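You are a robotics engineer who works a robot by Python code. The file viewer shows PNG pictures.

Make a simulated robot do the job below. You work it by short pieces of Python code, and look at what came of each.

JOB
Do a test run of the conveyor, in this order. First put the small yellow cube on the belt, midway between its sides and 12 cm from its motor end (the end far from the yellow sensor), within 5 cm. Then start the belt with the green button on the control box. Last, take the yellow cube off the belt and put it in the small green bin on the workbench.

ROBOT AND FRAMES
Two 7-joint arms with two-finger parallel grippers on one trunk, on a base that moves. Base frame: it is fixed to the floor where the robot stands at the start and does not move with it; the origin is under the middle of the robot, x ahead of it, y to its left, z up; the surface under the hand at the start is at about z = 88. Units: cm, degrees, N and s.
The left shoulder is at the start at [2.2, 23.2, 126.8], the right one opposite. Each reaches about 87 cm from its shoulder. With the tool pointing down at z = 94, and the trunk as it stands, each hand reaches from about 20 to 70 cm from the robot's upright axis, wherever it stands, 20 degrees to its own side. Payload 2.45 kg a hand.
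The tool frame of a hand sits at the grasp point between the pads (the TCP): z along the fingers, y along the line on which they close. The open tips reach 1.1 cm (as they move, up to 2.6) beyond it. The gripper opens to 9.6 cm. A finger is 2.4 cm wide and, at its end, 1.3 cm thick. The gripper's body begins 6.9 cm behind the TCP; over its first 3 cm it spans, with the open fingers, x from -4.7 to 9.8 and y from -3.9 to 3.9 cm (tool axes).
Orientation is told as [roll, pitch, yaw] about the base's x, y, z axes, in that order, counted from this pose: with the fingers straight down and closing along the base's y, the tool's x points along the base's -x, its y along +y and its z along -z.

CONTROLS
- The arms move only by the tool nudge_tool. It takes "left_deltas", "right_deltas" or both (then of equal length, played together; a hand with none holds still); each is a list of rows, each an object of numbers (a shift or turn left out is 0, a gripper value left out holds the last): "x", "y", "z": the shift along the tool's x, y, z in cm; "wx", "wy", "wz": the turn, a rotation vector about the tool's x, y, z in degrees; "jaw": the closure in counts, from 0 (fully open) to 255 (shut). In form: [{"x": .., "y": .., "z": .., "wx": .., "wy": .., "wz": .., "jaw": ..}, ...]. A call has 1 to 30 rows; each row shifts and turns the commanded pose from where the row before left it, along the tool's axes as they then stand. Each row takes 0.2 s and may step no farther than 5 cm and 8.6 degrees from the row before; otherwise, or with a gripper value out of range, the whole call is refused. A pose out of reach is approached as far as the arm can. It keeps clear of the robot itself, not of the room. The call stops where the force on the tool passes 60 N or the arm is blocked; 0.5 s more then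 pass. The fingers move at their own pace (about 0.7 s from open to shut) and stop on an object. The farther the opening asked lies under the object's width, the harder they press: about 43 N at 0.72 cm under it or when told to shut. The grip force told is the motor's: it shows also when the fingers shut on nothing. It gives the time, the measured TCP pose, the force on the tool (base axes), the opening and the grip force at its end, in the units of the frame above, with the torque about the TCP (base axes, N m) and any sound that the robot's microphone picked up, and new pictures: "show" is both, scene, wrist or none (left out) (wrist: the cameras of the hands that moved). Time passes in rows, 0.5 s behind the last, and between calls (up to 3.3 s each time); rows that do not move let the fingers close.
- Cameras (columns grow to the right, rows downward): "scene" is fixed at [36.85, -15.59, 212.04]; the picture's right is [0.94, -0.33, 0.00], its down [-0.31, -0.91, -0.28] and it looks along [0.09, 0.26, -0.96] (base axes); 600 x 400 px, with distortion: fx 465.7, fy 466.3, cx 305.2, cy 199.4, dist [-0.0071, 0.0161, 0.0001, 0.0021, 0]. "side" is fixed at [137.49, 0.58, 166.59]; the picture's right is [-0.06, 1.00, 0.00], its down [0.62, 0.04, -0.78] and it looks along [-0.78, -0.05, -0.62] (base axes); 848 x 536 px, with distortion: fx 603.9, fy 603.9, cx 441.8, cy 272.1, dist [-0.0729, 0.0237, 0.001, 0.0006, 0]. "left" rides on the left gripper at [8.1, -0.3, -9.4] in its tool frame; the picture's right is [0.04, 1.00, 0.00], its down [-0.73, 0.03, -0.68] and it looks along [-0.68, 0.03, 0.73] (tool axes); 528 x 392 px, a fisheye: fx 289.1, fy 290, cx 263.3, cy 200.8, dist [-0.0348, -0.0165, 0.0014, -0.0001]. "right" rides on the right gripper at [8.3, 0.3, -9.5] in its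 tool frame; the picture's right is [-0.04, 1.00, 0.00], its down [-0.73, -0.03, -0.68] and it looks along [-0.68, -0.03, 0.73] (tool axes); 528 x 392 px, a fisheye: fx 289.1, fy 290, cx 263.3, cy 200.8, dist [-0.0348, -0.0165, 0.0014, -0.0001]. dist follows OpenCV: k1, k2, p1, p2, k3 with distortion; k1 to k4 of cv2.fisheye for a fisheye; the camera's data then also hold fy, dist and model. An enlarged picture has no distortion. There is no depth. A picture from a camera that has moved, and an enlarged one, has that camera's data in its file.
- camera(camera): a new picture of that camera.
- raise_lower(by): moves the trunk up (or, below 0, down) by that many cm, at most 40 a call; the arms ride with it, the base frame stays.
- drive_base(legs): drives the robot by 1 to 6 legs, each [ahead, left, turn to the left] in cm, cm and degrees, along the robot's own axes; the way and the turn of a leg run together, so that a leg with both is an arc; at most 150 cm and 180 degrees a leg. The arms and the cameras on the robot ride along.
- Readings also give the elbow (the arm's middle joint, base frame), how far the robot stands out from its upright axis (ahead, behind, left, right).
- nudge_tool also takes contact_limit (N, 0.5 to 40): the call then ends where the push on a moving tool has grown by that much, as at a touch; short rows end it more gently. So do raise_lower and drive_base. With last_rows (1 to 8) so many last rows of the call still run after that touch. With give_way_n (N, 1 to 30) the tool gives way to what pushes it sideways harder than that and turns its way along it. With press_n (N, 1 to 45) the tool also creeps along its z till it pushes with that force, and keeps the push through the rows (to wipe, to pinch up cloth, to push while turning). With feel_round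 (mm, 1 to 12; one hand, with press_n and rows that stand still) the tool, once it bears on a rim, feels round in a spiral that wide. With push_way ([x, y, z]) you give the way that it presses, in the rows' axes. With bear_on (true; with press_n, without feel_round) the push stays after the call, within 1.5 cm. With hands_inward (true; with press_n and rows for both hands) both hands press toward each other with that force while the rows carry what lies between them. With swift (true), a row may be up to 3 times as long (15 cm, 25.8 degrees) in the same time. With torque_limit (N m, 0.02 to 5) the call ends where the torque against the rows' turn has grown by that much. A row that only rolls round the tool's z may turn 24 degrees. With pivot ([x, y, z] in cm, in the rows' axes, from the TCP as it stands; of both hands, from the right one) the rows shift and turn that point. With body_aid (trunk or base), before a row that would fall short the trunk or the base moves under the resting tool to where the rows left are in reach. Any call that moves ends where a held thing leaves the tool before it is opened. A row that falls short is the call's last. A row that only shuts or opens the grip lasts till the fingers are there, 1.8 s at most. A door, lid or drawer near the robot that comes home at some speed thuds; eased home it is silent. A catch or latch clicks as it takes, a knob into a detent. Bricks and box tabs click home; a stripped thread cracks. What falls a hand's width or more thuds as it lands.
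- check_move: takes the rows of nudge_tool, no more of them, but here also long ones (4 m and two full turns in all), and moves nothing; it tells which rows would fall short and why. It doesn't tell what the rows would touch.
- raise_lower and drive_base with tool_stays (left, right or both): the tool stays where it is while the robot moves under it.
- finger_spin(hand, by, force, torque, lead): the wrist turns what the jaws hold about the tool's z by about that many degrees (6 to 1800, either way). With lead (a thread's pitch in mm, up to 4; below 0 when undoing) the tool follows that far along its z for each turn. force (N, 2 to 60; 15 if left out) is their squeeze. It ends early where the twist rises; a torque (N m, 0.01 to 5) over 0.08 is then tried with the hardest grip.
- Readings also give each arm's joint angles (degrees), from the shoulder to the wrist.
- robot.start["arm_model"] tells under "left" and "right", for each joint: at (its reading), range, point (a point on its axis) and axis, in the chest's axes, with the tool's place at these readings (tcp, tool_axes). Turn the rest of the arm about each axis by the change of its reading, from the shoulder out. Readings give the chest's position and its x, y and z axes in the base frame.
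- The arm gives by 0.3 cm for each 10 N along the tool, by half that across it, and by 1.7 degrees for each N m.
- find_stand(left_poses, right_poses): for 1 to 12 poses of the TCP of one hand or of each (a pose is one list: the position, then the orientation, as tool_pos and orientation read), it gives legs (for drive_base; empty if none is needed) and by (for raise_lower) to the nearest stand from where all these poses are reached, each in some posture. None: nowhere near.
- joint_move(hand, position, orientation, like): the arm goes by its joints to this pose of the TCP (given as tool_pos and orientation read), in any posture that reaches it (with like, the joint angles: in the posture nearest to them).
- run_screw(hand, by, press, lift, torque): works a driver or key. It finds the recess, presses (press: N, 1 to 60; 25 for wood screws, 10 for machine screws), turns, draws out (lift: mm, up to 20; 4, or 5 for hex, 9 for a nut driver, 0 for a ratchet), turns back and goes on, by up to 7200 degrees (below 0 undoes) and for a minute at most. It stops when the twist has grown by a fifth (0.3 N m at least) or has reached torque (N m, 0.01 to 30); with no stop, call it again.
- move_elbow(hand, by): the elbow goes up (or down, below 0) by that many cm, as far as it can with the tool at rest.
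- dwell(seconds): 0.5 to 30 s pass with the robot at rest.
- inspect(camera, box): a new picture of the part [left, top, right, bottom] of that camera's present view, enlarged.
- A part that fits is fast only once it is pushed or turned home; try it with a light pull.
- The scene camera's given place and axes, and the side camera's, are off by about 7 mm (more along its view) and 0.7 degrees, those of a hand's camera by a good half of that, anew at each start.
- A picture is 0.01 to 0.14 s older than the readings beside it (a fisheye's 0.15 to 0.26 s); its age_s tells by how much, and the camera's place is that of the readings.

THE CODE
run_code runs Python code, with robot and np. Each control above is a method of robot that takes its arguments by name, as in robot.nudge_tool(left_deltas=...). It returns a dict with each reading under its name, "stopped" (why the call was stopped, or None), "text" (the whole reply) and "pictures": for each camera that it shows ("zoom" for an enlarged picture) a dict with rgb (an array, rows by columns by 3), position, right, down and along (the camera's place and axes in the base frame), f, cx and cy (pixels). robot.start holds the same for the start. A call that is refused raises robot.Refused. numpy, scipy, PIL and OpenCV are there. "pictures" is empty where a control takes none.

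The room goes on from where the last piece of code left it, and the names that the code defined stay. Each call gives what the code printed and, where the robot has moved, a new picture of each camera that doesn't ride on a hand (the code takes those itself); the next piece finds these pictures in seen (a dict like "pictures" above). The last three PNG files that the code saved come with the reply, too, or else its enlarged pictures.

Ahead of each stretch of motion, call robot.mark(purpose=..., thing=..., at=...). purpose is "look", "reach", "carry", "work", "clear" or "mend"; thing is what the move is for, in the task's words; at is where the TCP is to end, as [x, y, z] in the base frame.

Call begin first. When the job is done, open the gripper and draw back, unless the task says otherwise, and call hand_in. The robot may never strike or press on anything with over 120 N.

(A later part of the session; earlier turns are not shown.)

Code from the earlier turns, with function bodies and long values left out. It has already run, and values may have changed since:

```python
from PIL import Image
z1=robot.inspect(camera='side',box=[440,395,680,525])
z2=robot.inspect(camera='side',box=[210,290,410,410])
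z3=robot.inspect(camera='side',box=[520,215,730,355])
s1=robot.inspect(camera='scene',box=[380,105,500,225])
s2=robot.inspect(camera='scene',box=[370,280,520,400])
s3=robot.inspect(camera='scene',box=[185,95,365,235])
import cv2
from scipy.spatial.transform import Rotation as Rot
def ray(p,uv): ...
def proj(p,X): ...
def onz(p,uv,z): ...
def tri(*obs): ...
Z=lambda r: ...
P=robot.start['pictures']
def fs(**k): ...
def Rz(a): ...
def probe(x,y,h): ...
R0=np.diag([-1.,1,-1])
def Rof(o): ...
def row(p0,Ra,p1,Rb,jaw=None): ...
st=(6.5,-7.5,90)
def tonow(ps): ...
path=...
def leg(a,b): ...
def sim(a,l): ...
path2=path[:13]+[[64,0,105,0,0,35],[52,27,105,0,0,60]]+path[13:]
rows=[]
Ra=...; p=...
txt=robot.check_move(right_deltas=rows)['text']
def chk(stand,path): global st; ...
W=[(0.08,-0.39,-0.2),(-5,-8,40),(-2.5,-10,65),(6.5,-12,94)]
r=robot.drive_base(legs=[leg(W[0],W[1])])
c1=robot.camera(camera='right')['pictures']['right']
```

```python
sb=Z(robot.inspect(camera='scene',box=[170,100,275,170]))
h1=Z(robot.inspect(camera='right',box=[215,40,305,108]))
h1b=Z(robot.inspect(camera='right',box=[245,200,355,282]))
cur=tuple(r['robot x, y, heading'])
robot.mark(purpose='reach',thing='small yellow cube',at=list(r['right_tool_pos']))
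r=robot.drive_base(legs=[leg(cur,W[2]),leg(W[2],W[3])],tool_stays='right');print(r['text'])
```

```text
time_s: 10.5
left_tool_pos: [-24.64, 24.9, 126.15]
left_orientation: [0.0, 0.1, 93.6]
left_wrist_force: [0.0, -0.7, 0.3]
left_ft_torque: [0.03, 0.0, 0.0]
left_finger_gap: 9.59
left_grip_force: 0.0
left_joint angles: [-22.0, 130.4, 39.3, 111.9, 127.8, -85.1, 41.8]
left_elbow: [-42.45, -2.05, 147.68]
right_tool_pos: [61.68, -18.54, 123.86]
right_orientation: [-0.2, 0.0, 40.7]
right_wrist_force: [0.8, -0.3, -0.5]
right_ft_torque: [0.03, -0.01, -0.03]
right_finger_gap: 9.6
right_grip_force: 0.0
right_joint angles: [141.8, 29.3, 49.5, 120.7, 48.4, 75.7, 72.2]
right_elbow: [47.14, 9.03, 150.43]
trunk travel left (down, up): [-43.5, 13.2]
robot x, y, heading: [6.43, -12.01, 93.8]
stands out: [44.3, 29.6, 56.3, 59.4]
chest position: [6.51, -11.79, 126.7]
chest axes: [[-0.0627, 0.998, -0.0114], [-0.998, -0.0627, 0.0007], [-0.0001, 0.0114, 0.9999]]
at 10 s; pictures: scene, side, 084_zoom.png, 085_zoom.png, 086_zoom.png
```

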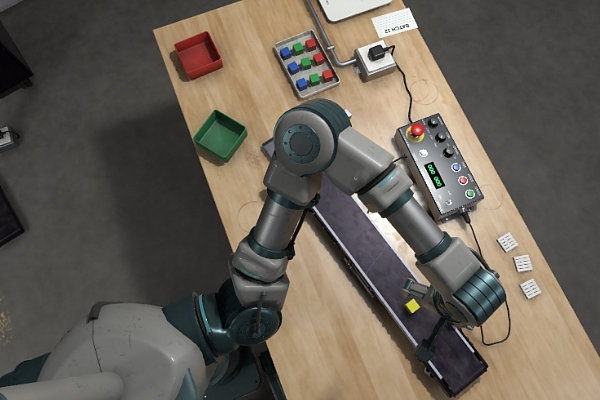

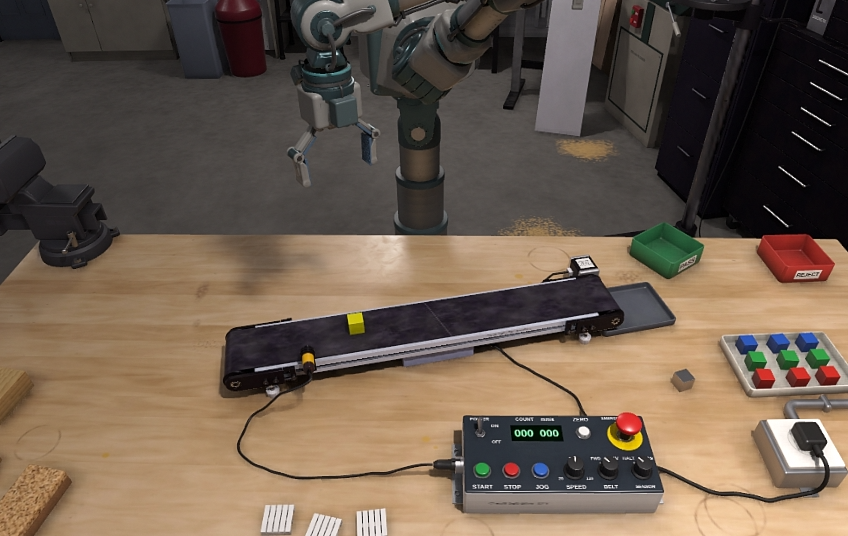

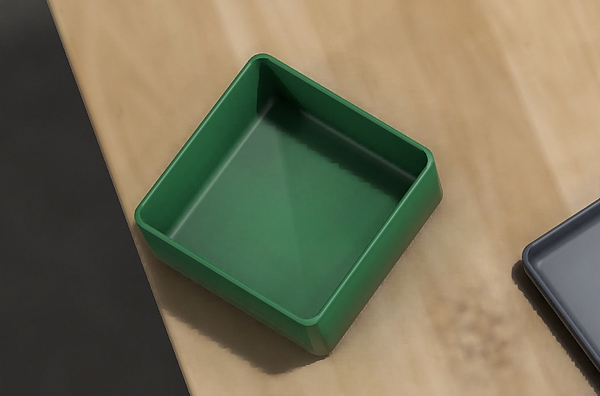

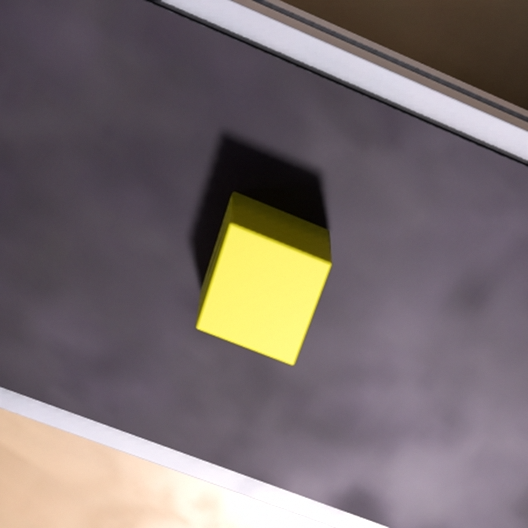

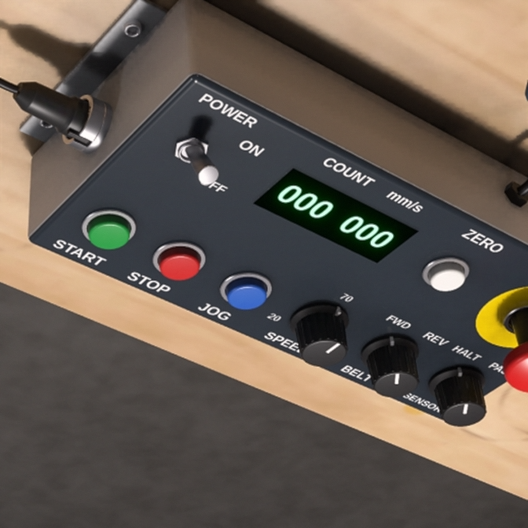

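```python
hc=[(231,223),(331,264),(294,365),(197,328)]
sc=[(191,107),(171,80),(197,61),(218,88)];zc=[(585,117),(646,109),(653,150),(591,159)]
for a,b,c in zip(hc,sc,zc): print(tri((h1,a),(Z(s2),b),(Z(z2),c)),tri((h1,a),(Z(z2),c)),onz(h1,a,97).round(2))
print('green',tri((h1b,(110,234)),(Z(z1),(146,293)),(Z(s1),(400,292))),tri((h1b,(110,234)),(Z(z1),(146,293))))
for a,b in [((571,30),(134,216)),((729,118),(260,53)),((603,186),(433,153)),((450,90),(312,325))]:
    print(' bin',tri((Z(z3),a),(sb,b)))
def chknow(path,r):
    p=np.array(r['right_tool_pos']);Ra=Rof(r['right_orientation']);rows=[]
    for ps in path:
        q,Rb=np.array(ps[:3],float),Rof(ps[3:6]);rows.append(row(p,Ra,q,Rb));p,Ra=q,Rb
    return robot.check_move(right_deltas=rows)['text']
for yw in (85,110,130):
    pp=path[1:13]+[[64,0,105,0,0,45],[52,27,105,0,0,(45+yw)/2]]+[q[:5]+[yw] for q in path[13:]]
    print(yw,chknow(pp,r))
```

```text
(array([ 63.38, -19.21,  97.84]), [0.93, 0.85, 0.81]) (array([ 64.06, -19.19,  98.42]), [0.65, 0.65]) [ 64.2  -18.37  97.  ]
(array([ 62.7 , -16.92,  97.82]), [0.9, 0.81, 0.74]) (array([ 63.36, -16.89,  98.38]), [0.61, 0.61]) [ 63.47 -16.02  97.  ]
(array([ 65.  , -16.25,  97.81]), [0.92, 0.79, 0.77]) (array([ 65.63, -16.2 ,  98.31]), [0.66, 0.66]) [ 65.8  -15.27  97.  ]
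(array([ 65.72, -18.55,  97.83]), [0.94, 0.81, 0.81]) (array([ 66.35, -18.49,  98.33]), [0.68, 0.68]) [ 66.55 -17.62  97.  ]
green (array([89.71,  3.79, 95.43]), [0.93, 0.9, 0.47]) (array([90.05,  3.83, 95.67]), [0.86, 0.86])
 bin (array([24.59, 43.17, 93.16]), [0.51, 0.51])
 bin (array([32.83, 49.72, 93.14]), [0.42, 0.42])
 bin (array([39.38, 41.55, 93.14]), [0.56, 0.56])
 bin (array([31.21, 34.96, 93.19]), [0.4, 0.4])
85 every row is in reach
110 every row is in reach
130 every row is in reach
at 10 s; pictures: scene, side
```

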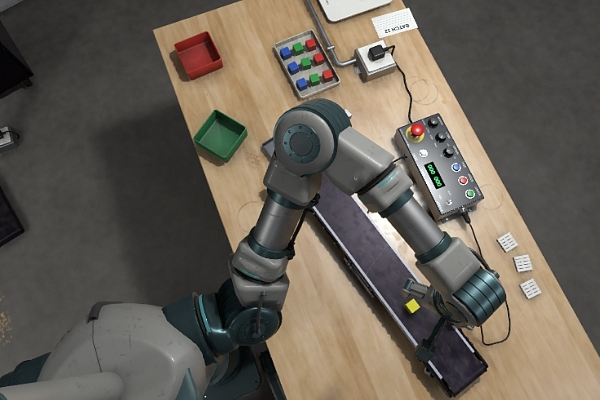

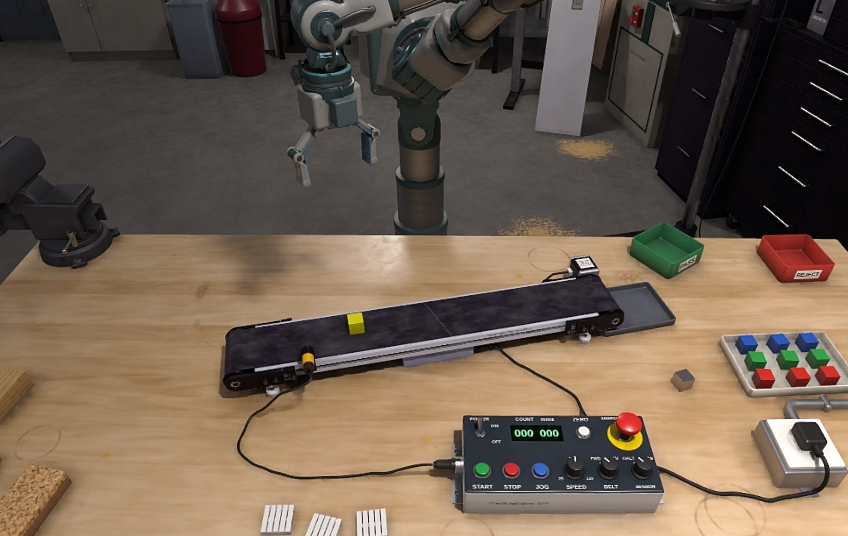

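```python
from scipy.spatial.transform import Slerp
def plan(r,way,ori,jaw=None,j0=None,jwin=(0,1),owin=(0,1),step=4.2,blend=4.0,nmin=2):
    """way: via points (corners rounded); ori: end orientation; smooth start and stop"""
    p0=np.array(r['right_tool_pos'],float);Ra=Rof(r['right_orientation']);Rb=Rof(ori)
    pts=[p0]+[np.array(w,float) for w in way];dense=[p0]
    for i in range(1,len(pts)-1):
        a,b,c=pts[i-1:i+2];la=np.linalg.norm(b-a);lc=np.linalg.norm(c-b)
        bl=blend[i-1] if np.ndim(blend) else blend
        A=b+(a-b)/la*min(bl,la*(.5 if i>1 else .7));C=b+(c-b)/lc*min(bl,lc*(.5 if i<len(pts)-2 else .7))
        dense+=[(1-t)**2*A+2*t*(1-t)*b+t*t*C for t in np.linspace(0,1,15)]
    dense=np.array(dense+[pts[-1]]);s=np.r_[0,np.cumsum(np.linalg.norm(np.diff(dense,axis=0),axis=1))]
    sl=Slerp([0,1],Rot.from_matrix([Ra,Rb]))
    for n in range(nmin,31):
        k=np.arange(n)+.5;v=np.minimum(1,np.minimum(k/2.5,(n-k)/3.0));u=np.cumsum(v)/v.sum()
        rows=[];p,R=p0,Ra;ok=True
        for t in u:
            q=np.array([np.interp(t*s[-1],s,dense[:,j]) for j in range(3)])
            Rq=sl(np.clip((t-owin[0])/(owin[1]-owin[0]),0,1)).as_matrix()
            j=None if jaw is None else (jaw if j0 is None else j0+(jaw-j0)*np.clip((t-jwin[0])/(jwin[1]-jwin[0]),0,1))
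            w=row(p,R,q,Rq,j);rows.append(w);p,R=q,Rq
            if np.linalg.norm([w['x'],w['y'],w['z']])>step or np.linalg.norm([w['wx'],w['wy'],w['wz']])>8.2: ok=False
        if ok: return rows
    raise ValueError('too long')
def brief(r):
    print({k:r[k] for k in ('stopped','time_s','right_tool_pos','right_orientation','right_wrist_force','right_finger_gap','right_grip_force','right_joint angles','right_elbow','robot x, y, heading')})
    extra=[l for l in r['text'].split('\n') if not l.startswith(('left_','right_','time_s','trunk','robot x','stands','chest'))]
    if extra: print(extra)
def go(rows,**k):
    global r
    t=robot.check_move(right_deltas=rows)['text']
    if 'every row' not in t: raise RuntimeError(t)
    r=robot.nudge_tool(right_deltas=rows,**k);brief(r);return r
tgt=[64.8,-17.0,103.5]
robot.mark(purpose='reach',thing='small yellow cube',at=tgt)
go(plan(r,[tgt],[0,0,17],jaw=100,j0=0))
c2=robot.camera(camera='right')['pictures']['right'];Image.fromarray(c2['rgb']).save('r.png')
u=proj(c2,[65,-16.8,96.5]);print(u)
h2=Z(robot.inspect(camera='right',box=[int(u[0]-55),int(u[1]-55),int(u[0]+55),int(u[1]+55)]));Image.fromarray(h2['rgb']).save('h2.png')
z5=Z(robot.inspect(camera='side',box=[280,250,440,350]));Image.fromarray(z5['rgb']).save('z5.png')
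```

```text
{'stopped': None, 'time_s': 13.2, 'right_tool_pos': [64.68, -16.92, 103.62], 'right_orientation': [0.1, 0.3, 17.0], 'right_wrist_force': [0.6, -0.9, -0.4], 'right_finger_gap': 5.98, 'right_grip_force': 0.1, 'right_joint angles': [139.0, 46.6, 77.7, 124.4, 74.9, 52.3, 87.0], 'right_elbow': [55.63, 7.2, 143.2], 'robot x, y, heading': [6.43, -12.01, 93.8]}
["right joints allow a turn about the tool's z of: [80.0, -270.0]"]
[265.58739442 123.17628601]
at 13 s; pictures: scene, side, r.png, h2.png, z5.png
```

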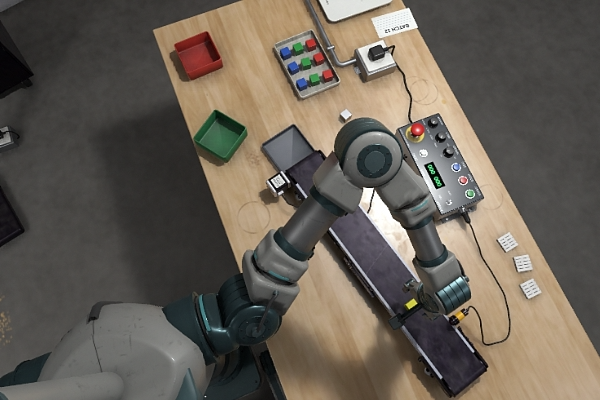

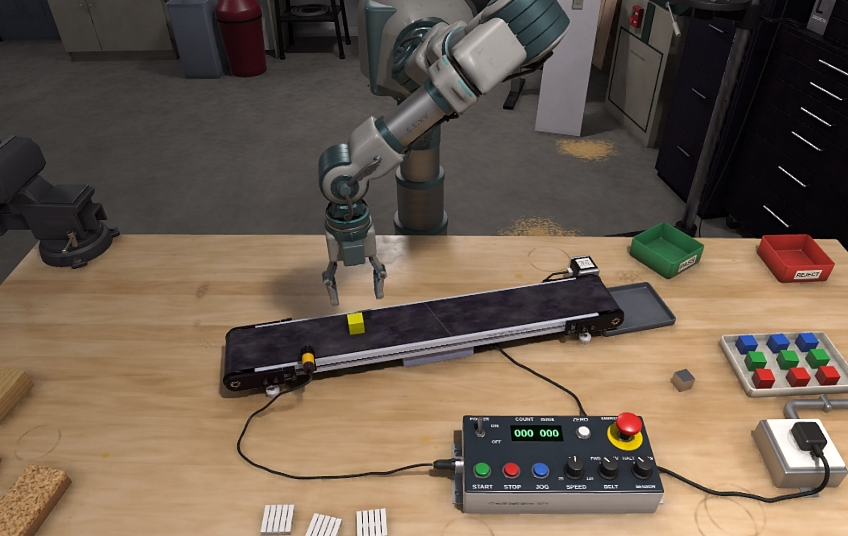

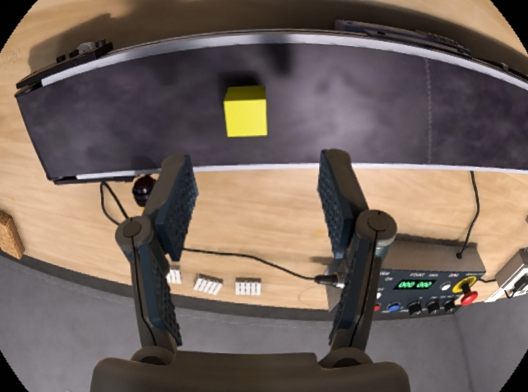

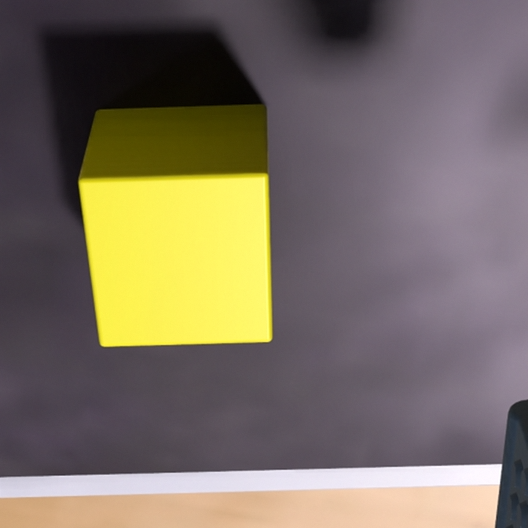

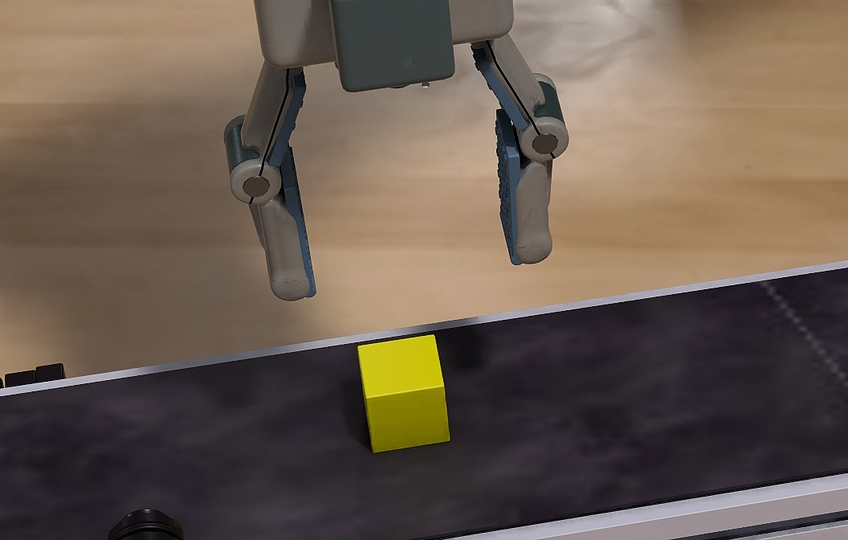

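```python
from scipy.optimize import least_squares
h2c=[(78,178),(269,173),(273,342),(100,347)];h2b=[(95,109),(266,104)]
h1bot=[(233,191),(329,229)]
for a,b in zip(hc,h2c): print(tri((h1,a),(h2,b)),onz(h2,b,97).round(2))
def adj(p,e,kind):
    q=dict(p);A=np.array([p['right'],p['down'],p['along']]).T
    F=np.eye(3) if kind in('scene','side') else p['toolR']
    Rw=Rot.from_rotvec(F@e[3:],degrees=True).as_matrix();A=Rw@A
    q['position']=p['position']+F@e[:3];q['right'],q['down'],q['along']=A.T;return q
for p_ in (h1,h1b,c1):p_['toolR']=Rof([0,.3,40.5])
for p_ in (h2,c2):p_['toolR']=Rof([.1,.3,17])
P['left']['toolR']=R0;P['right']['toolR']=R0
kinds=['scene','side','right','left']
def cubepts(c):
    x,y,z,yw,s=c;T=[np.array([x,y,z])+Rz(yw)@np.array([a,b,0])*s/2 for a,b in[(-1,-1),(-1,1),(1,1),(1,-1)]]
    return T+[t-[0,0,s] for t in T]
cobs=[(h1,'right',i,hc[i]) for i in range(4)]+[(h1,'right',4+i,h1bot[i]) for i in range(2)]+[(h2,'right',i,h2c[i]) for i in range(4)]+[(h2,'right',4+i,h2b[i]) for i in range(2)]+[(Z(s2),'scene',i,sc[i]) for i in range(4)]+[(Z(z2),'side',i,zc[i]) for i in range(4)]
pobs={'green':[(Z(z1),'side',(146,293)),(Z(s1),'scene',(400,292)),(h1b,'right',(110,234))],
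'red':[(Z(z1),'side',(247,294)),(Z(s1),'scene',(377,247.5)),(h1b,'right',(179,265))],
'blue':[(Z(z1),'side',(350,295)),(Z(s1),'scene',(354,205)),(h1b,'right',(246,296))],
'white':[(Z(z1),'side',(500,162)),(Z(s1),'scene',(245.5,157.5)),(h1b,'right',(447,278))],
'toggle':[(Z(z1),'side',(141,116)),(Z(s1),'scene',(325,317)),(h1b,'right',(208,175))],
'ra':[(Z(z2),'side',(197,171)),(Z(s2),'scene',(289,323)),(c2,'right',(43,82))],
'rb':[(Z(z2),'side',(194,349)),(Z(s2),'scene',(394,237)),(c2,'right',(68,176))],
'rc':[(Z(z3),'side',(229,245)),(Z(s3),'scene',(362,252))],
'rd':[(Z(z3),'side',(316,379)),(Z(s3),'scene',(448,194))]}
for i,(a,b) in enumerate([((571,30),(134,216)),((729,118),(260,53)),((603,186),(433,153)),((450,90),(312,325))]): pobs['bin%d'%i]=[(Z(z3),'side',a),(sb,'scene',b)]
def ba():
    names=list(pobs)
    x0=np.r_[np.zeros(24),[65,-17.5,97,17,2.5],np.concatenate([tri(*[(p,uv) for p,k,uv in pobs[n]])[0] for n in names])]
    def res(x):
        E={k:x[6*i:6*i+6] for i,k in enumerate(kinds)};out=[]
        for k in kinds: out+=list(E[k]/(np.array([.5]*3+[.45]*3)*(1 if k in('scene','side') else .55)))
        def rr(p,k,uv,X,sg):
            o,d=ray(adj(p,E[k],k),uv);v=X-o;return list(np.cross(v/np.linalg.norm(v),d)/np.hypot(sg/p['f'],0.03/np.linalg.norm(v)))
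        C=cubepts(x[24:29])
        for p,k,i,uv in cobs: out+=rr(p,k,uv,C[i],1.2)
        for j,n in enumerate(names):
            for p,k,uv in pobs[n]: out+=rr(p,k,uv,x[29+3*j:32+3*j],2.5)
        return np.array(out)
    s=least_squares(res,x0,loss='soft_l1');sd=np.sqrt(np.diag(np.linalg.inv(s.jac.T@s.jac)))
    E={k:s.x[6*i:6*i+6] for i,k in enumerate(kinds)}
    print('cost',round(s.cost,1),{k:v.round(2) for k,v in E.items()});print('cube',s.x[24:29].round(2),sd[24:29].round(2))
    PT={n:s.x[29+3*j:32+3*j] for j,n in enumerate(names)}
    for j,n in enumerate(names): print(n,PT[n].round(2),sd[29+3*j:32+3*j].round(2))
    return E,s.x[24:29],PT
E,CU,PT=ba()
```

```text
(array([ 63.18, -19.18,  99.6 ]), [0.57, 0.57]) [ 63.9  -19.68  97.  ]
(array([ 62.79, -16.93,  98.8 ]), [0.59, 0.59]) [ 63.18 -17.24  97.  ]
(array([ 65.38, -16.07,  97.82]), [0.61, 0.61]) [ 65.59 -16.53  97.  ]
(array([ 65.72, -18.45,  98.66]), [0.62, 0.62]) [ 66.32 -18.96  97.  ]
cost 29.5 {'scene': array([-0.06,  0.06,  0.19,  0.14,  0.59,  0.3 ]), 'side': array([-1.5 ,  0.97, -0.11,  0.22,  0.17, -0.08]), 'right': array([1.69, 1.6 , 0.02, 0.03, 0.78, 0.63]), 'left': array([ 0.,  0., -0., -0., -0., -0.])}
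cube [ 62.25 -17.25  97.32  16.42   2.45] [0.23 0.36 0.4  0.55 0.03]
green [88.04  4.47 94.53] [0.37 0.38 0.5 ]
red [87.83  8.42 94.49] [0.38 0.38 0.51]
blue [87.62 12.43 94.48] [0.4  0.39 0.52]
white [80.9  19.06 94.45] [0.4  0.39 0.53]
toggle [80.97  4.09 96.41] [0.34 0.37 0.47]
ra [ 62.73 -34.89  94.58] [0.27 0.43 0.44]
rb [ 72.32 -32.09  94.59] [0.28 0.43 0.43]
rc [45.81 21.78 94.68] [0.42 0.42 0.6 ]
rd [55.41 24.72 94.56] [0.43 0.42 0.6 ]
bin0 [22.96 44.13 93.36] [0.53 0.56 0.76]
bin1 [31.21 50.69 93.34] [0.54 0.57 0.77]
bin2 [37.81 42.49 93.35] [0.49 0.52 0.71]
bin3 [29.65 35.86 93.41] [0.47 0.51 0.7 ]
at 13 s; pictures: none, as the robot has not moved
```

```python
for nm,p_ in [('c1',c1),('h1',h1),('c2',c2),('h2',h2)]:
    print(nm,{a:np.round(b,4) for a,b in p_.items() if a in('position','right','down','along','f','cx','cy','age_s')})
print(onz(c1,(259,75),97),onz(c2,(246,117),97))
print('upper',proj(P['side'],[61.68,-18.54,122.9]),'lower',proj(z5,[64.68,-16.92,101.6]))
print('start R',proj(P['side'],[43.8,-51.71,122.9]),'start L',proj(P['side'],[38.86,28.97,125]))
Rt=Rof(r['right_orientation']);pt=np.array(r['right_tool_pos'])
for y in (-3,0,3): print(y,proj(c2,pt+Rt@[1.2,y,2.1]),proj(c2,pt+Rt@[-1.2,y,2.1]))
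hf=Z(robot.inspect(camera='right',box=[130,70,390,290]));Image.fromarray(hf['rgb']).resize((1056,1056),Image.LANCZOS).save('hf.png')
for y in (-3,0,3): print(y,proj(hf,pt+Rt@[1.2,y,2.1])*2,proj(hf,pt+Rt@[-1.2,y,2.1])*2)
print(hf['rgb'].shape)
```

```text
c1 {'position': array([ 55.48, -23.56, 133.43]), 'right': array([-0.6177,  0.7865, -0.0029]), 'down': array([0.5779, 0.4564, 0.6767]), 'along': array([ 0.5335,  0.4162, -0.7363]), 'f': np.float64(289.1), 'cx': np.float64(263.3), 'cy': np.float64(200.8), 'age_s': np.float64(0.223)}
h1 {'position': array([ 55.48, -23.56, 133.43]), 'right': array([-0.6177,  0.7865, -0.0029]), 'down': array([0.5779, 0.4564, 0.6767]), 'along': array([ 0.5335,  0.4162, -0.7363]), 'f': np.float64(1479.2), 'cx': np.float64(283.6), 'cy': np.float64(981.0), 'age_s': np.float64(0.223)}
c2 {'position': array([ 56.78, -19.11, 113.11]), 'right': array([-2.555e-01,  9.668e-01, -8.000e-04]), 'down': array([0.7117, 0.1887, 0.6766]), 'along': array([ 0.6543,  0.1723, -0.7364]), 'f': np.float64(289.1), 'cx': np.float64(263.3), 'cy': np.float64(200.8), 'age_s': np.float64(0.203)}
h2 {'position': array([ 56.78, -19.11, 113.11]), 'right': array([-2.555e-01,  9.668e-01, -8.000e-04]), 'down': array([0.7117, 0.1887, 0.6766]), 'along': array([ 0.6543,  0.1723, -0.7364]), 'f': np.float64(1236.5), 'cx': np.float64(255.3), 'cy': np.float64(625.5), 'age_s': np.float64(0.203)}
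[ 64.94628128 -16.96824874  97.        ] [ 64.63469248 -18.14612302  97.        ]
upper [342.72184668 177.77648558] lower [437.56969757 280.18141641]
start R [174.75403729 121.96235485] start L [644.02747053 109.6211487 ]
-3 [201.6847192  145.71185041] [209.23166082 184.44920578]
0 [264.70401443 142.76825892] [266.35068363 182.60439415]
3 [328.21753937 141.86376682] [323.80209737 181.27719202]
-3 [326.76757948 427.96081204] [356.48788311 564.93077999]
0 [548.66752213 420.83642748] [554.23494741 559.3545831 ]
3 [773.3776042  413.62181975] [754.21027475 553.71555224]
(528, 528, 3)
at 13 s; pictures: hf.png
```

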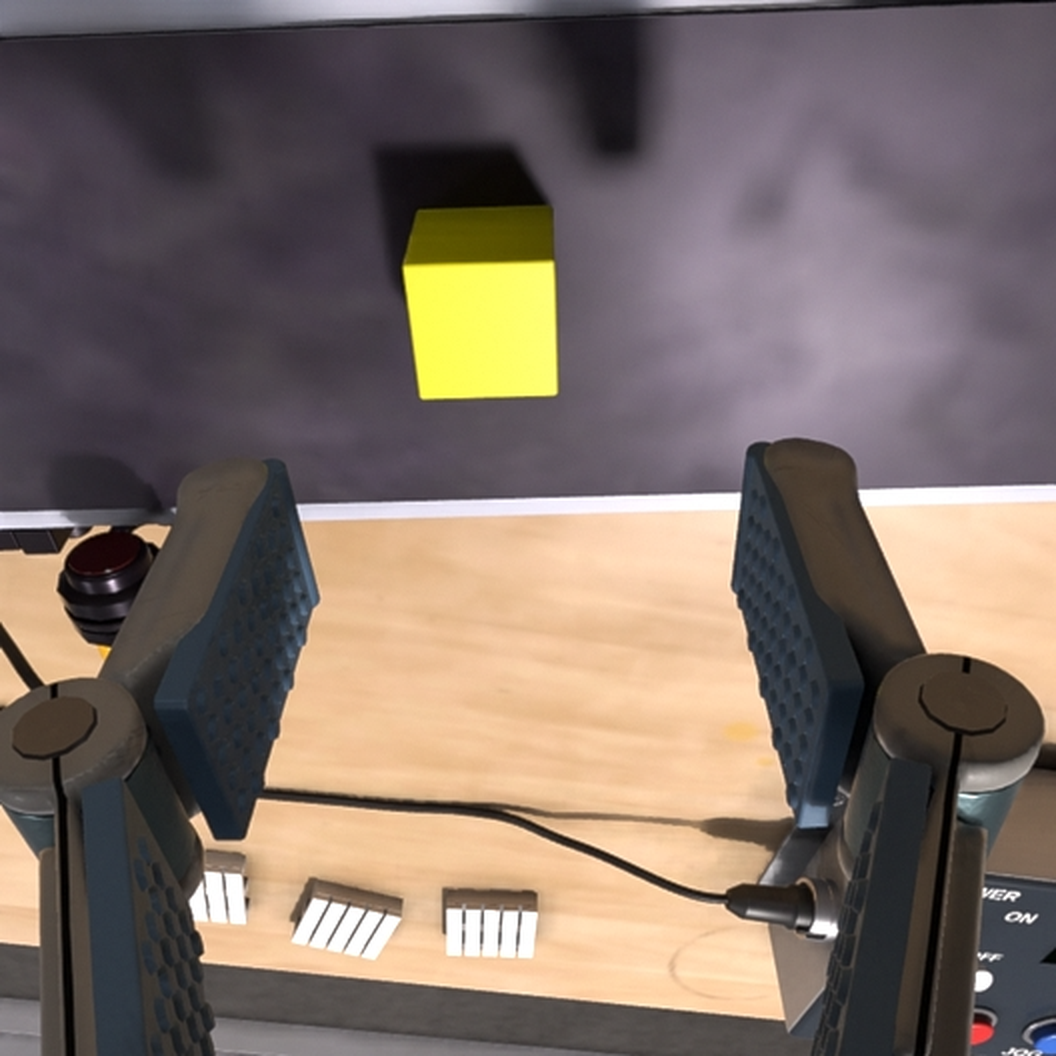

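```python
tgt=[64.5,-17.65,97.7]
robot.mark(purpose='reach',thing='small yellow cube',at=tgt)
rows=plan(r,[[64.5,-17.65,100.5],tgt],[0,0,16.5],step=2.0,blend=1.5)+[{'jaw':150},{'jaw':206}]
go(rows)
c3=robot.camera(camera='right')['pictures']['right'];Image.fromarray(c3['rgb']).save('r.png')
h3=Z(robot.inspect(camera='right',box=[180,90,340,250]));Image.fromarray(h3['rgb']).save('h2.png')
z6=Z(robot.inspect(camera='side',box=[280,260,440,360]));Image.fromarray(z6['rgb']).save('z5.png')
```

```text
{'stopped': None, 'time_s': 16.0, 'right_tool_pos': [64.43, -17.96, 97.79], 'right_orientation': [0.0, -0.2, 16.6], 'right_wrist_force': [0.0, 0.0, 0.6], 'right_finger_gap': 2.52, 'right_grip_force': 33.1, 'right_joint angles': [141.3, 54.3, 82.8, 122.8, 83.6, 45.5, 80.4], 'right_elbow': [58.53, 4.3, 140.55], 'robot x, y, heading': [6.43, -12.01, 93.8]}
["right joints allow a turn about the tool's z of: [90.0, -260.0]"]
at 16 s; pictures: scene, side, r.png, h2.png, z5.png
```

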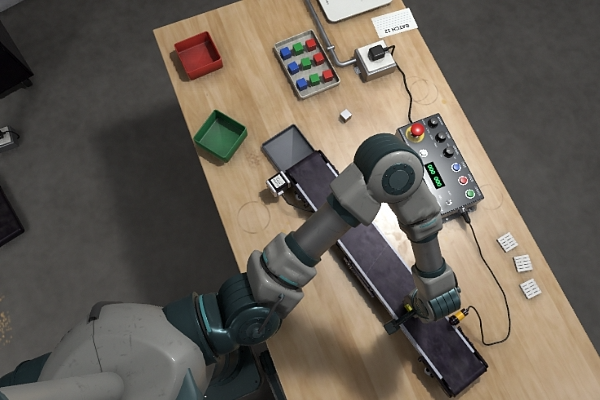

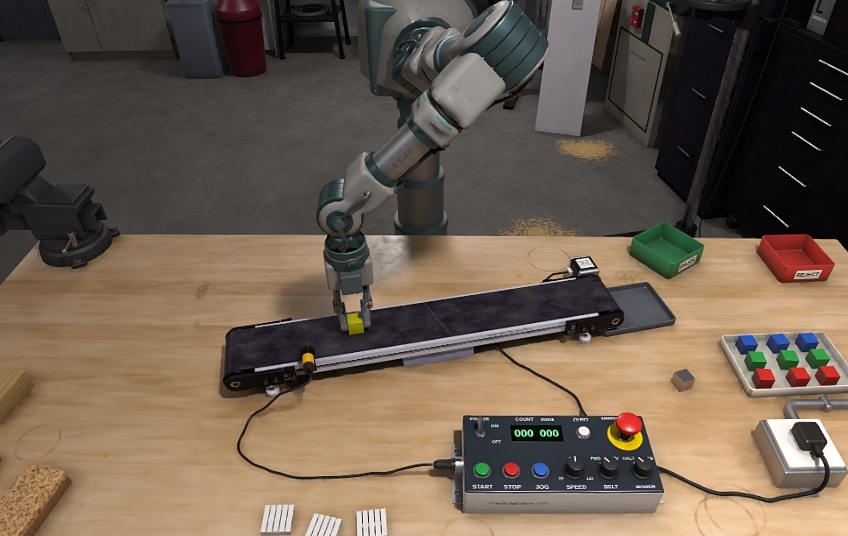

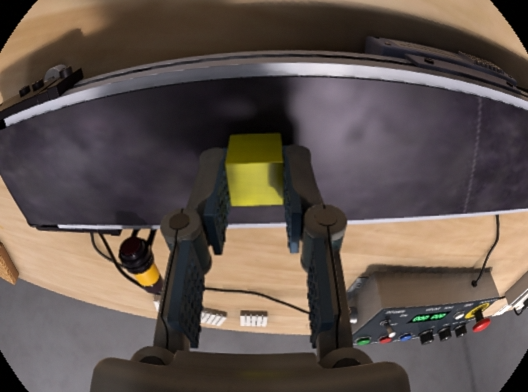

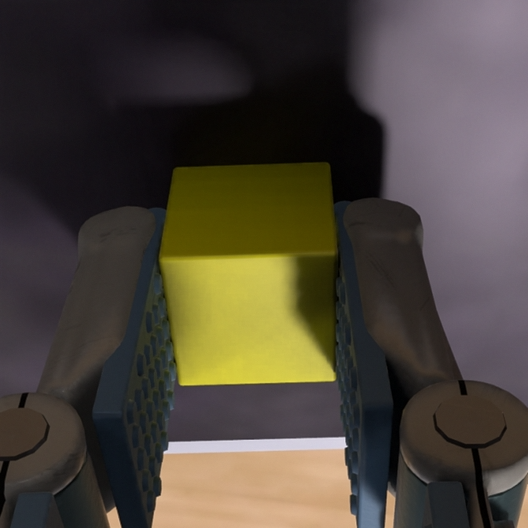

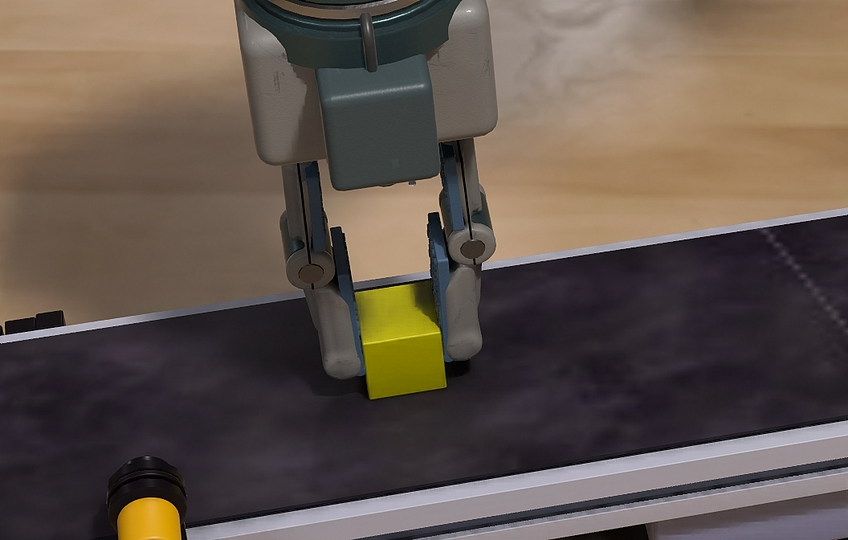

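```python
tgt=[54.85,15.9,98.7]
robot.mark(purpose='carry',thing='small yellow cube',at=[54.85,15.9,97.7])
go(plan(r,[[64.45,-17.9,103],[54.85,15.9,103],tgt],[0,0,16.6],blend=4))
c4=robot.camera(camera='right')['pictures']['right'];Image.fromarray(c4['rgb']).resize((1056,784),Image.LANCZOS).save('r.png')
z7=Z(robot.inspect(camera='side',box=[470,230,660,350]));Image.fromarray(z7['rgb']).save('z5.png')
```

```text
{'stopped': None, 'time_s': 19.1, 'right_tool_pos': [54.83, 15.96, 98.74], 'right_orientation': [0.0, -0.3, 16.6], 'right_wrist_force': [-0.1, 0.2, 0.3], 'right_finger_gap': 2.52, 'right_grip_force': 33.7, 'right_joint angles': [120.7, 5.7, 125.0, 125.5, 82.5, 43.2, 138.7], 'right_elbow': [33.4, 21.94, 141.92], 'robot x, y, heading': [6.44, -12.0, 93.8]}
["right joints allow a turn about the tool's z of: [30.0, -360.0]"]
at 19 s; pictures: scene, side, r.png, z5.png
```

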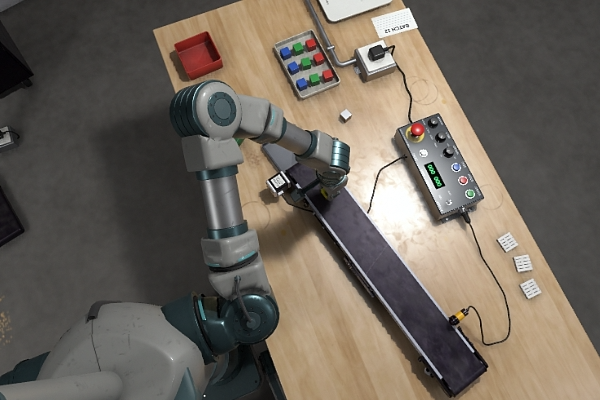

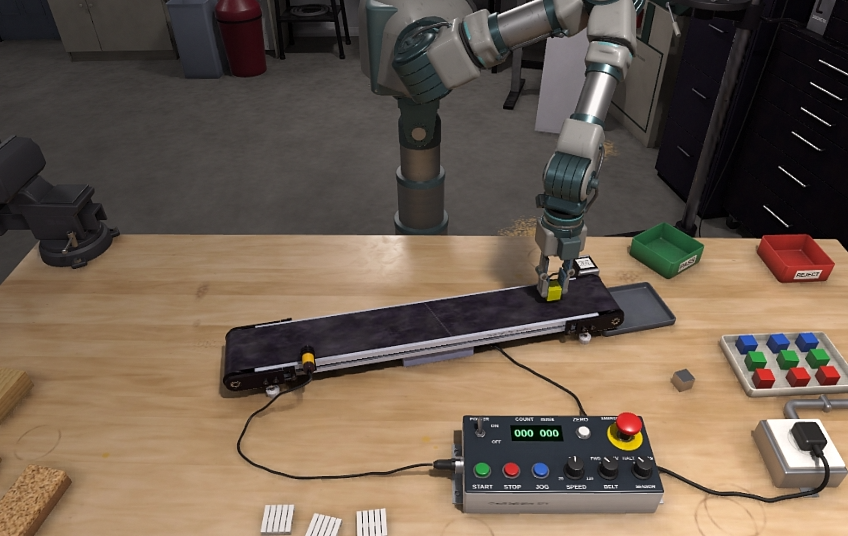

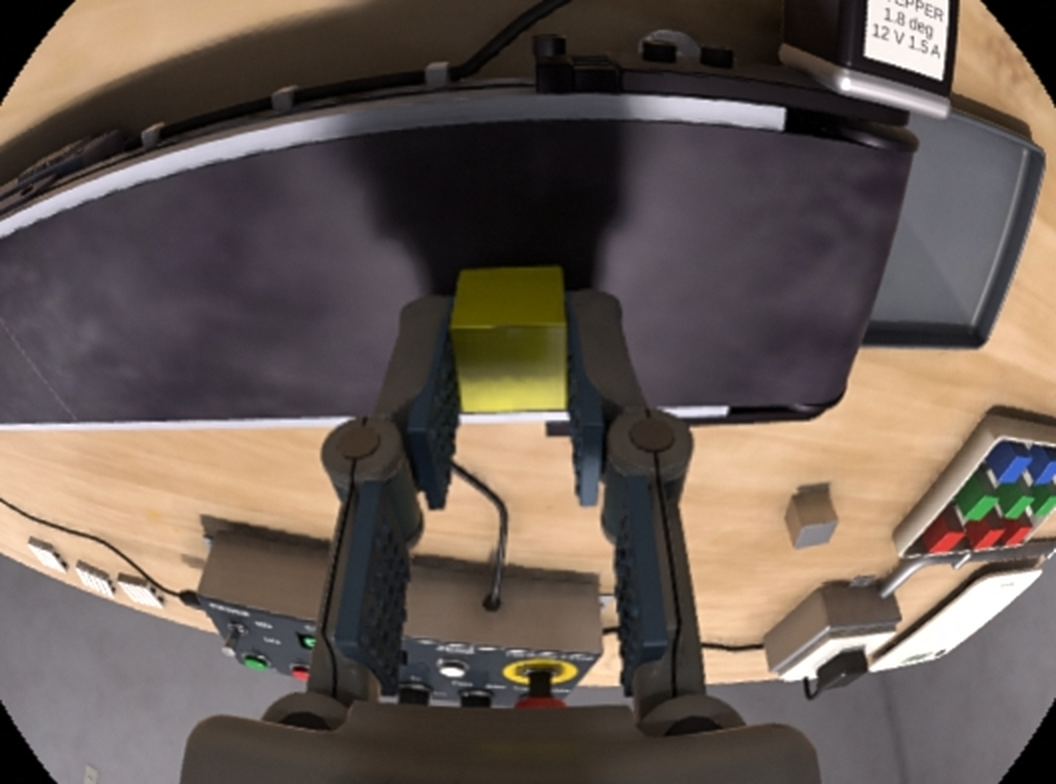

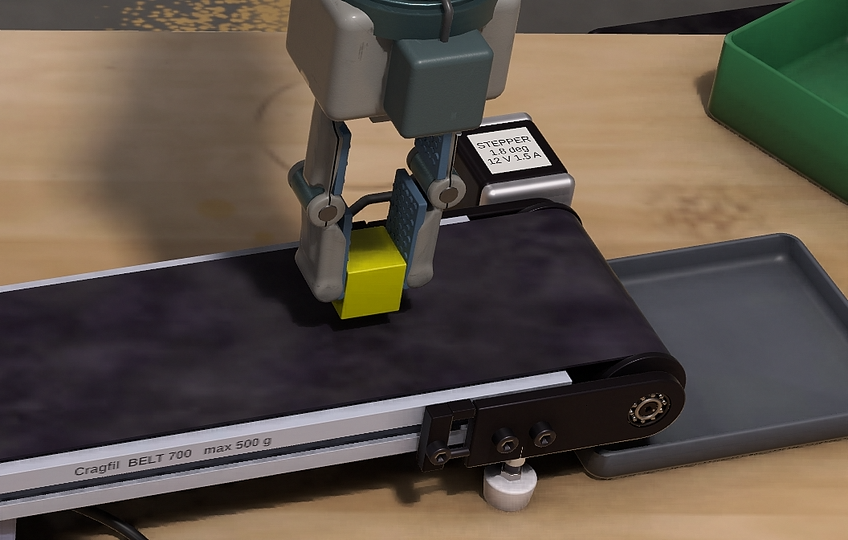

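```python
uB=np.array([.2856,-.9584,0]);nB=np.array([.9584,.2856,0])
cb=np.mean([onz(c4,np.array(a)/2,98.05) for a in [(451,328),(565,324),(566,408),(460,412)]],axis=0)
e1=onz(c4,np.array((520,122))/2,94.6);e2=onz(c4,np.array((700,407))/2,94.6);en=onz(c4,np.array((880,290))/2,93.8)
lat=(cb-(e1+e2)/2)@nB;al=(cb-en)@uB
print('hand cam: width',(e2-e1)@nB,'lateral',lat,'from end',al)
cs=onz(z7,(375,268),98.0)-1.25*nB
print('side: lateral',(cs-[50.55,27.46,0])@nB,'along',(cs-[50.55,27.46,0])@uB)
assert abs(lat)<1 and abs(al-12)<1.5
robot.mark(purpose='carry',thing='small yellow cube',at=[54.85,15.9,97.7])
go([{'z':.4},{'z':.3},{'z':.15},{'z':.1},{'z':.1},{'z':.08},{'z':.08}],contact_limit=2.5)
```

```text
hand cam: width 9.546611108369303 lateral 0.06386973329649077 from end 12.256596217348998
side: lateral -0.17112745258165 along 12.881516120762047
{'stopped': "stopped in row 6 (right hand): the force on the tool changed by as much as was asked; the commanded pose now lies on the row's line, as far along as the tool got", 'time_s': 20.7, 'right_tool_pos': [54.91, 16.11, 97.6], 'right_orientation': [0.0, -0.3, 16.6], 'right_wrist_force': [-0.1, -0.6, 0.2], 'right_finger_gap': 2.52, 'right_grip_force': 33.9, 'right_joint angles': [120.3, 6.9, 126.6, 124.9, 83.5, 41.7, 138.0], 'right_elbow': [34.0, 22.16, 141.87], 'robot x, y, heading': [6.43, -12.01, 93.8]}
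["right joints allow a turn about the tool's z of: [30.0, -360.0]", "stopped in row 6 (right hand): the force on the tool changed by as much as was asked; the commanded pose now lies on the row's line, as far along as the tool got"]
at 21 s; pictures: scene, side
```

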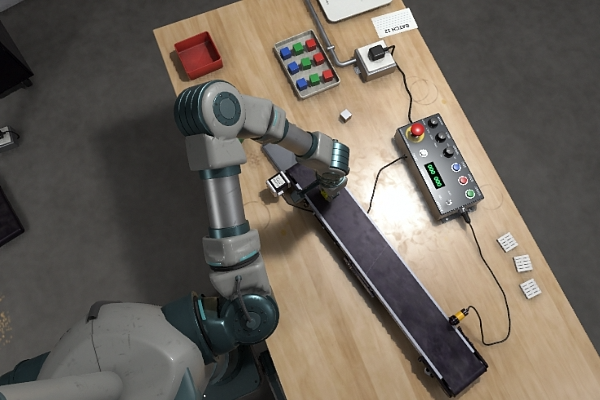

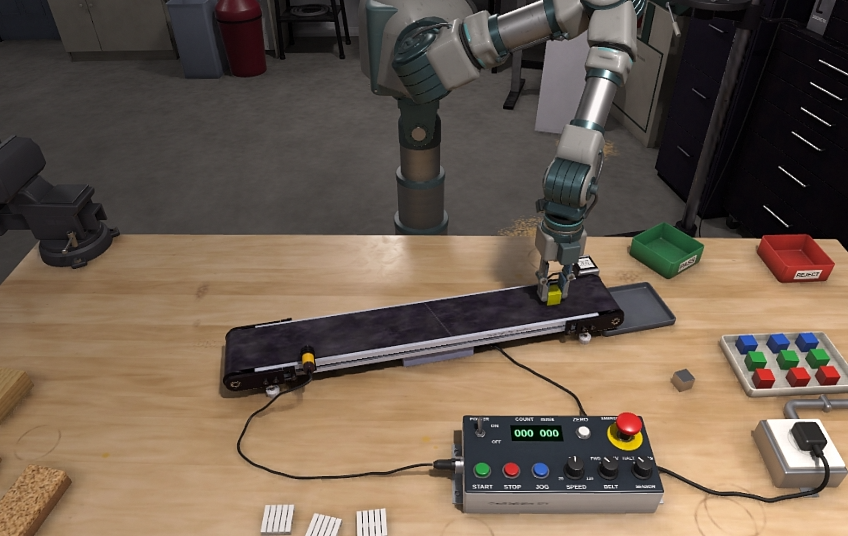

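```python
robot.mark(purpose='clear',thing='small yellow cube',at=list(r['right_tool_pos']))
go([{'jaw':125}])
assert r['right_finger_gap']>4
p=np.array(r['right_tool_pos'])
tgt=[90.4,3.85,100.6]
robot.mark(purpose='reach',thing='green button',at=tgt)
go(plan(r,[[p[0],p[1],105],[90.4,3.85,104.5],tgt],[0,0,4],jaw=255,j0=125,jwin=(.25,.8),owin=(.15,.9),blend=4))
c5=robot.camera(camera='right')['pictures']['right'];Image.fromarray(c5['rgb']).resize((1056,784),Image.LANCZOS).save('r.png')
h5=Z(robot.inspect(camera='right',box=[190,50,350,210]));Image.fromarray(h5['rgb']).save('h2.png')
z8=Z(robot.inspect(camera='side',box=[420,390,580,490]));Image.fromarray(z8['rgb']).save('z5.png')
```

```text
{'stopped': None, 'time_s': 22.3, 'right_tool_pos': [55.04, 16.26, 97.79], 'right_orientation': [-0.1, -0.3, 16.6], 'right_wrist_force': [0.5, 0.1, 0.5], 'right_finger_gap': 4.87, 'right_grip_force': 0.0, 'right_joint angles': [120.2, 7.1, 126.5, 124.7, 83.5, 41.8, 138.0], 'right_elbow': [34.18, 22.03, 142.03], 'robot x, y, heading': [6.43, -12.0, 93.8]}
["right joints allow a turn about the tool's z of: [30.0, -360.0]"]
{'stopped': None, 'time_s': 26.3, 'right_tool_pos': [90.42, 3.58, 100.34], 'right_orientation': [-0.1, 0.1, 4.1], 'right_wrist_force': [-1.3, -0.5, -0.3], 'right_finger_gap': 0.0, 'right_grip_force': 34.7, 'right_joint angles': [110.2, 61.0, 107.6, 51.6, 59.5, 70.1, 163.9], 'right_elbow': [60.28, 7.17, 130.9], 'robot x, y, heading': [6.43, -12.01, 93.8]}
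["right joints allow a turn about the tool's z of: [10.0, -360.0]"]
at 26 s; pictures: scene, side, r.png, h2.png, z5.png
```

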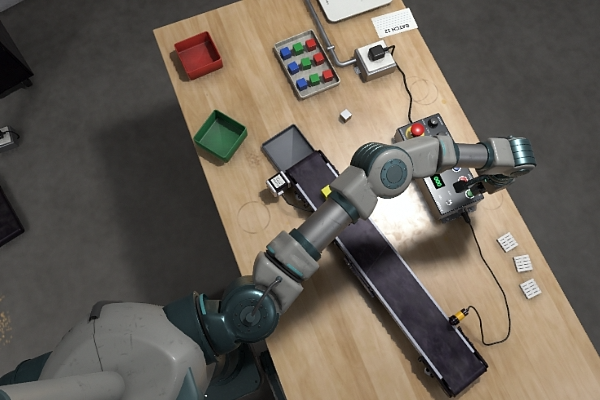

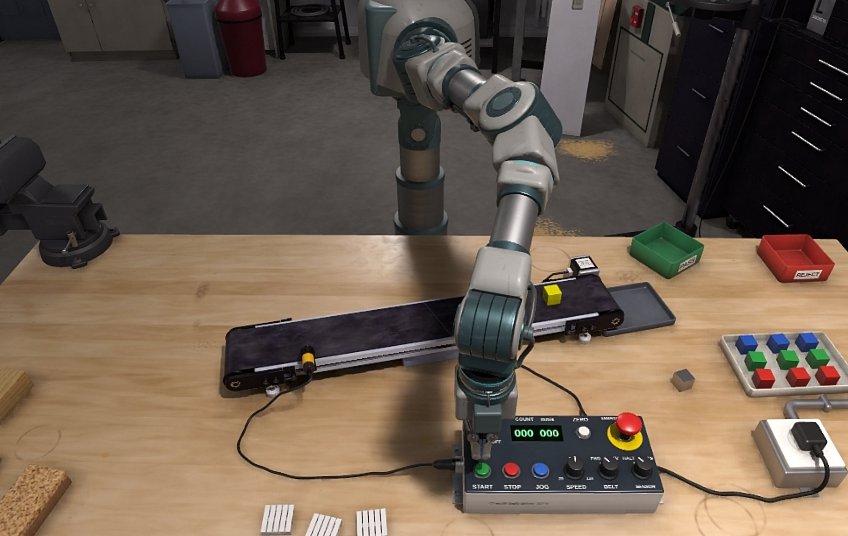

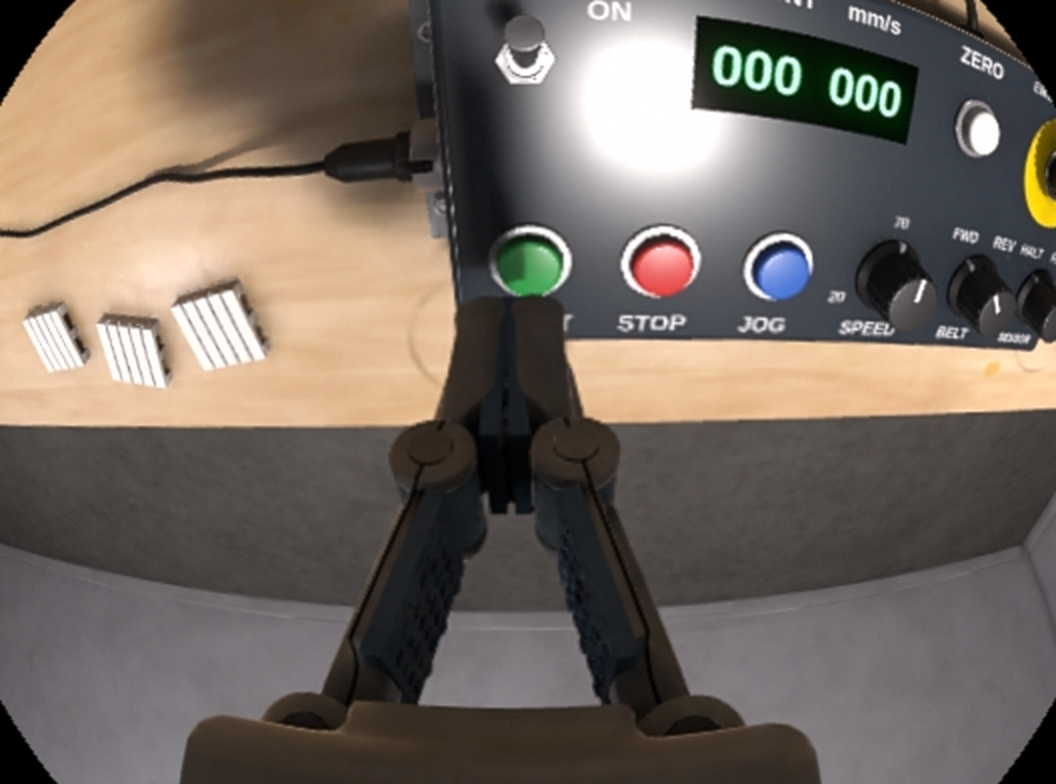

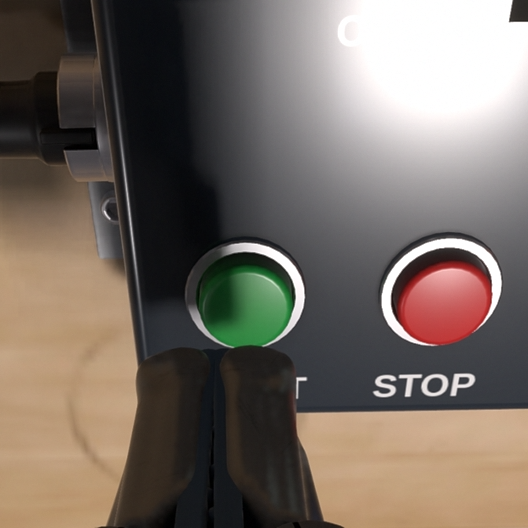

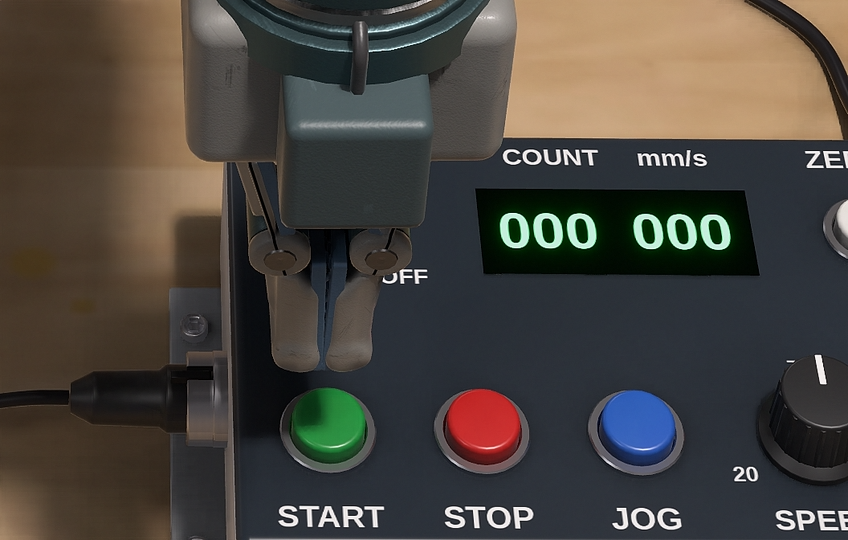

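```python
for z in (94.2,94.5,94.8):
    g=onz(h5,(247,311),z);rd=onz(h5,(445,304),z);print(z,g.round(2),np.linalg.norm(g-rd).round(2))
Rt=Rof(r['right_orientation']);pt=np.array(r['right_tool_pos'])
tipn=pt+Rt@[1.2,0,2.5];print('tip near edge computed',tipn.round(2),'seen',onz(h5,(214,350),tipn[2]).round(2))
tipf=pt+Rt@[-1.2,0,2.5];print('side: tip far edge computed',tipf.round(2),'seen',onz(z8,(323,371),tipf[2]).round(2),'button',onz(z8,(328,420),94.45).round(2))
z9=Z(robot.inspect(camera='side',box=[500,250,660,350]))
s9=Z(robot.inspect(camera='scene',box=[265,135,370,215]))
def yellow(p):
    a=p['rgb'].astype(int);m=((a[...,0]>110)&(abs(a[...,0]-a[...,1])<28)&(a[...,2]<a[...,1]*.45)).astype(np.uint8)
    n,l,s,c=cv2.connectedComponentsWithStats(m);i=1+np.argmax(s[1:,4]);return c[i],s[i]
X=tri((z9,yellow(z9)[0]),(s9,yellow(s9)[0]));print(X,'along',(X[0]-[50.55,27.46,0])@uB,'lateral',(X[0]-[50.55,27.46,0])@nB)
```

```text
94.2 [91.13  3.67 94.2 ] 4.21
94.5 [90.96  3.67 94.5 ] 4.13
94.8 [90.79  3.66 94.8 ] 4.05
tip near edge computed [89.22  3.49 97.84] seen [89.82  3.04 97.84]
side: tip far edge computed [91.61  3.66 97.84] seen [90.68  2.88 97.84] button [89.83  3.14 94.45]
(array([53.81, 16.08, 95.83]), [0.52, 0.52]) along 11.837648000000005 lateral -0.12574399999999603
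at 26 s; pictures: 122_zoom.png, 123_zoom.png
```

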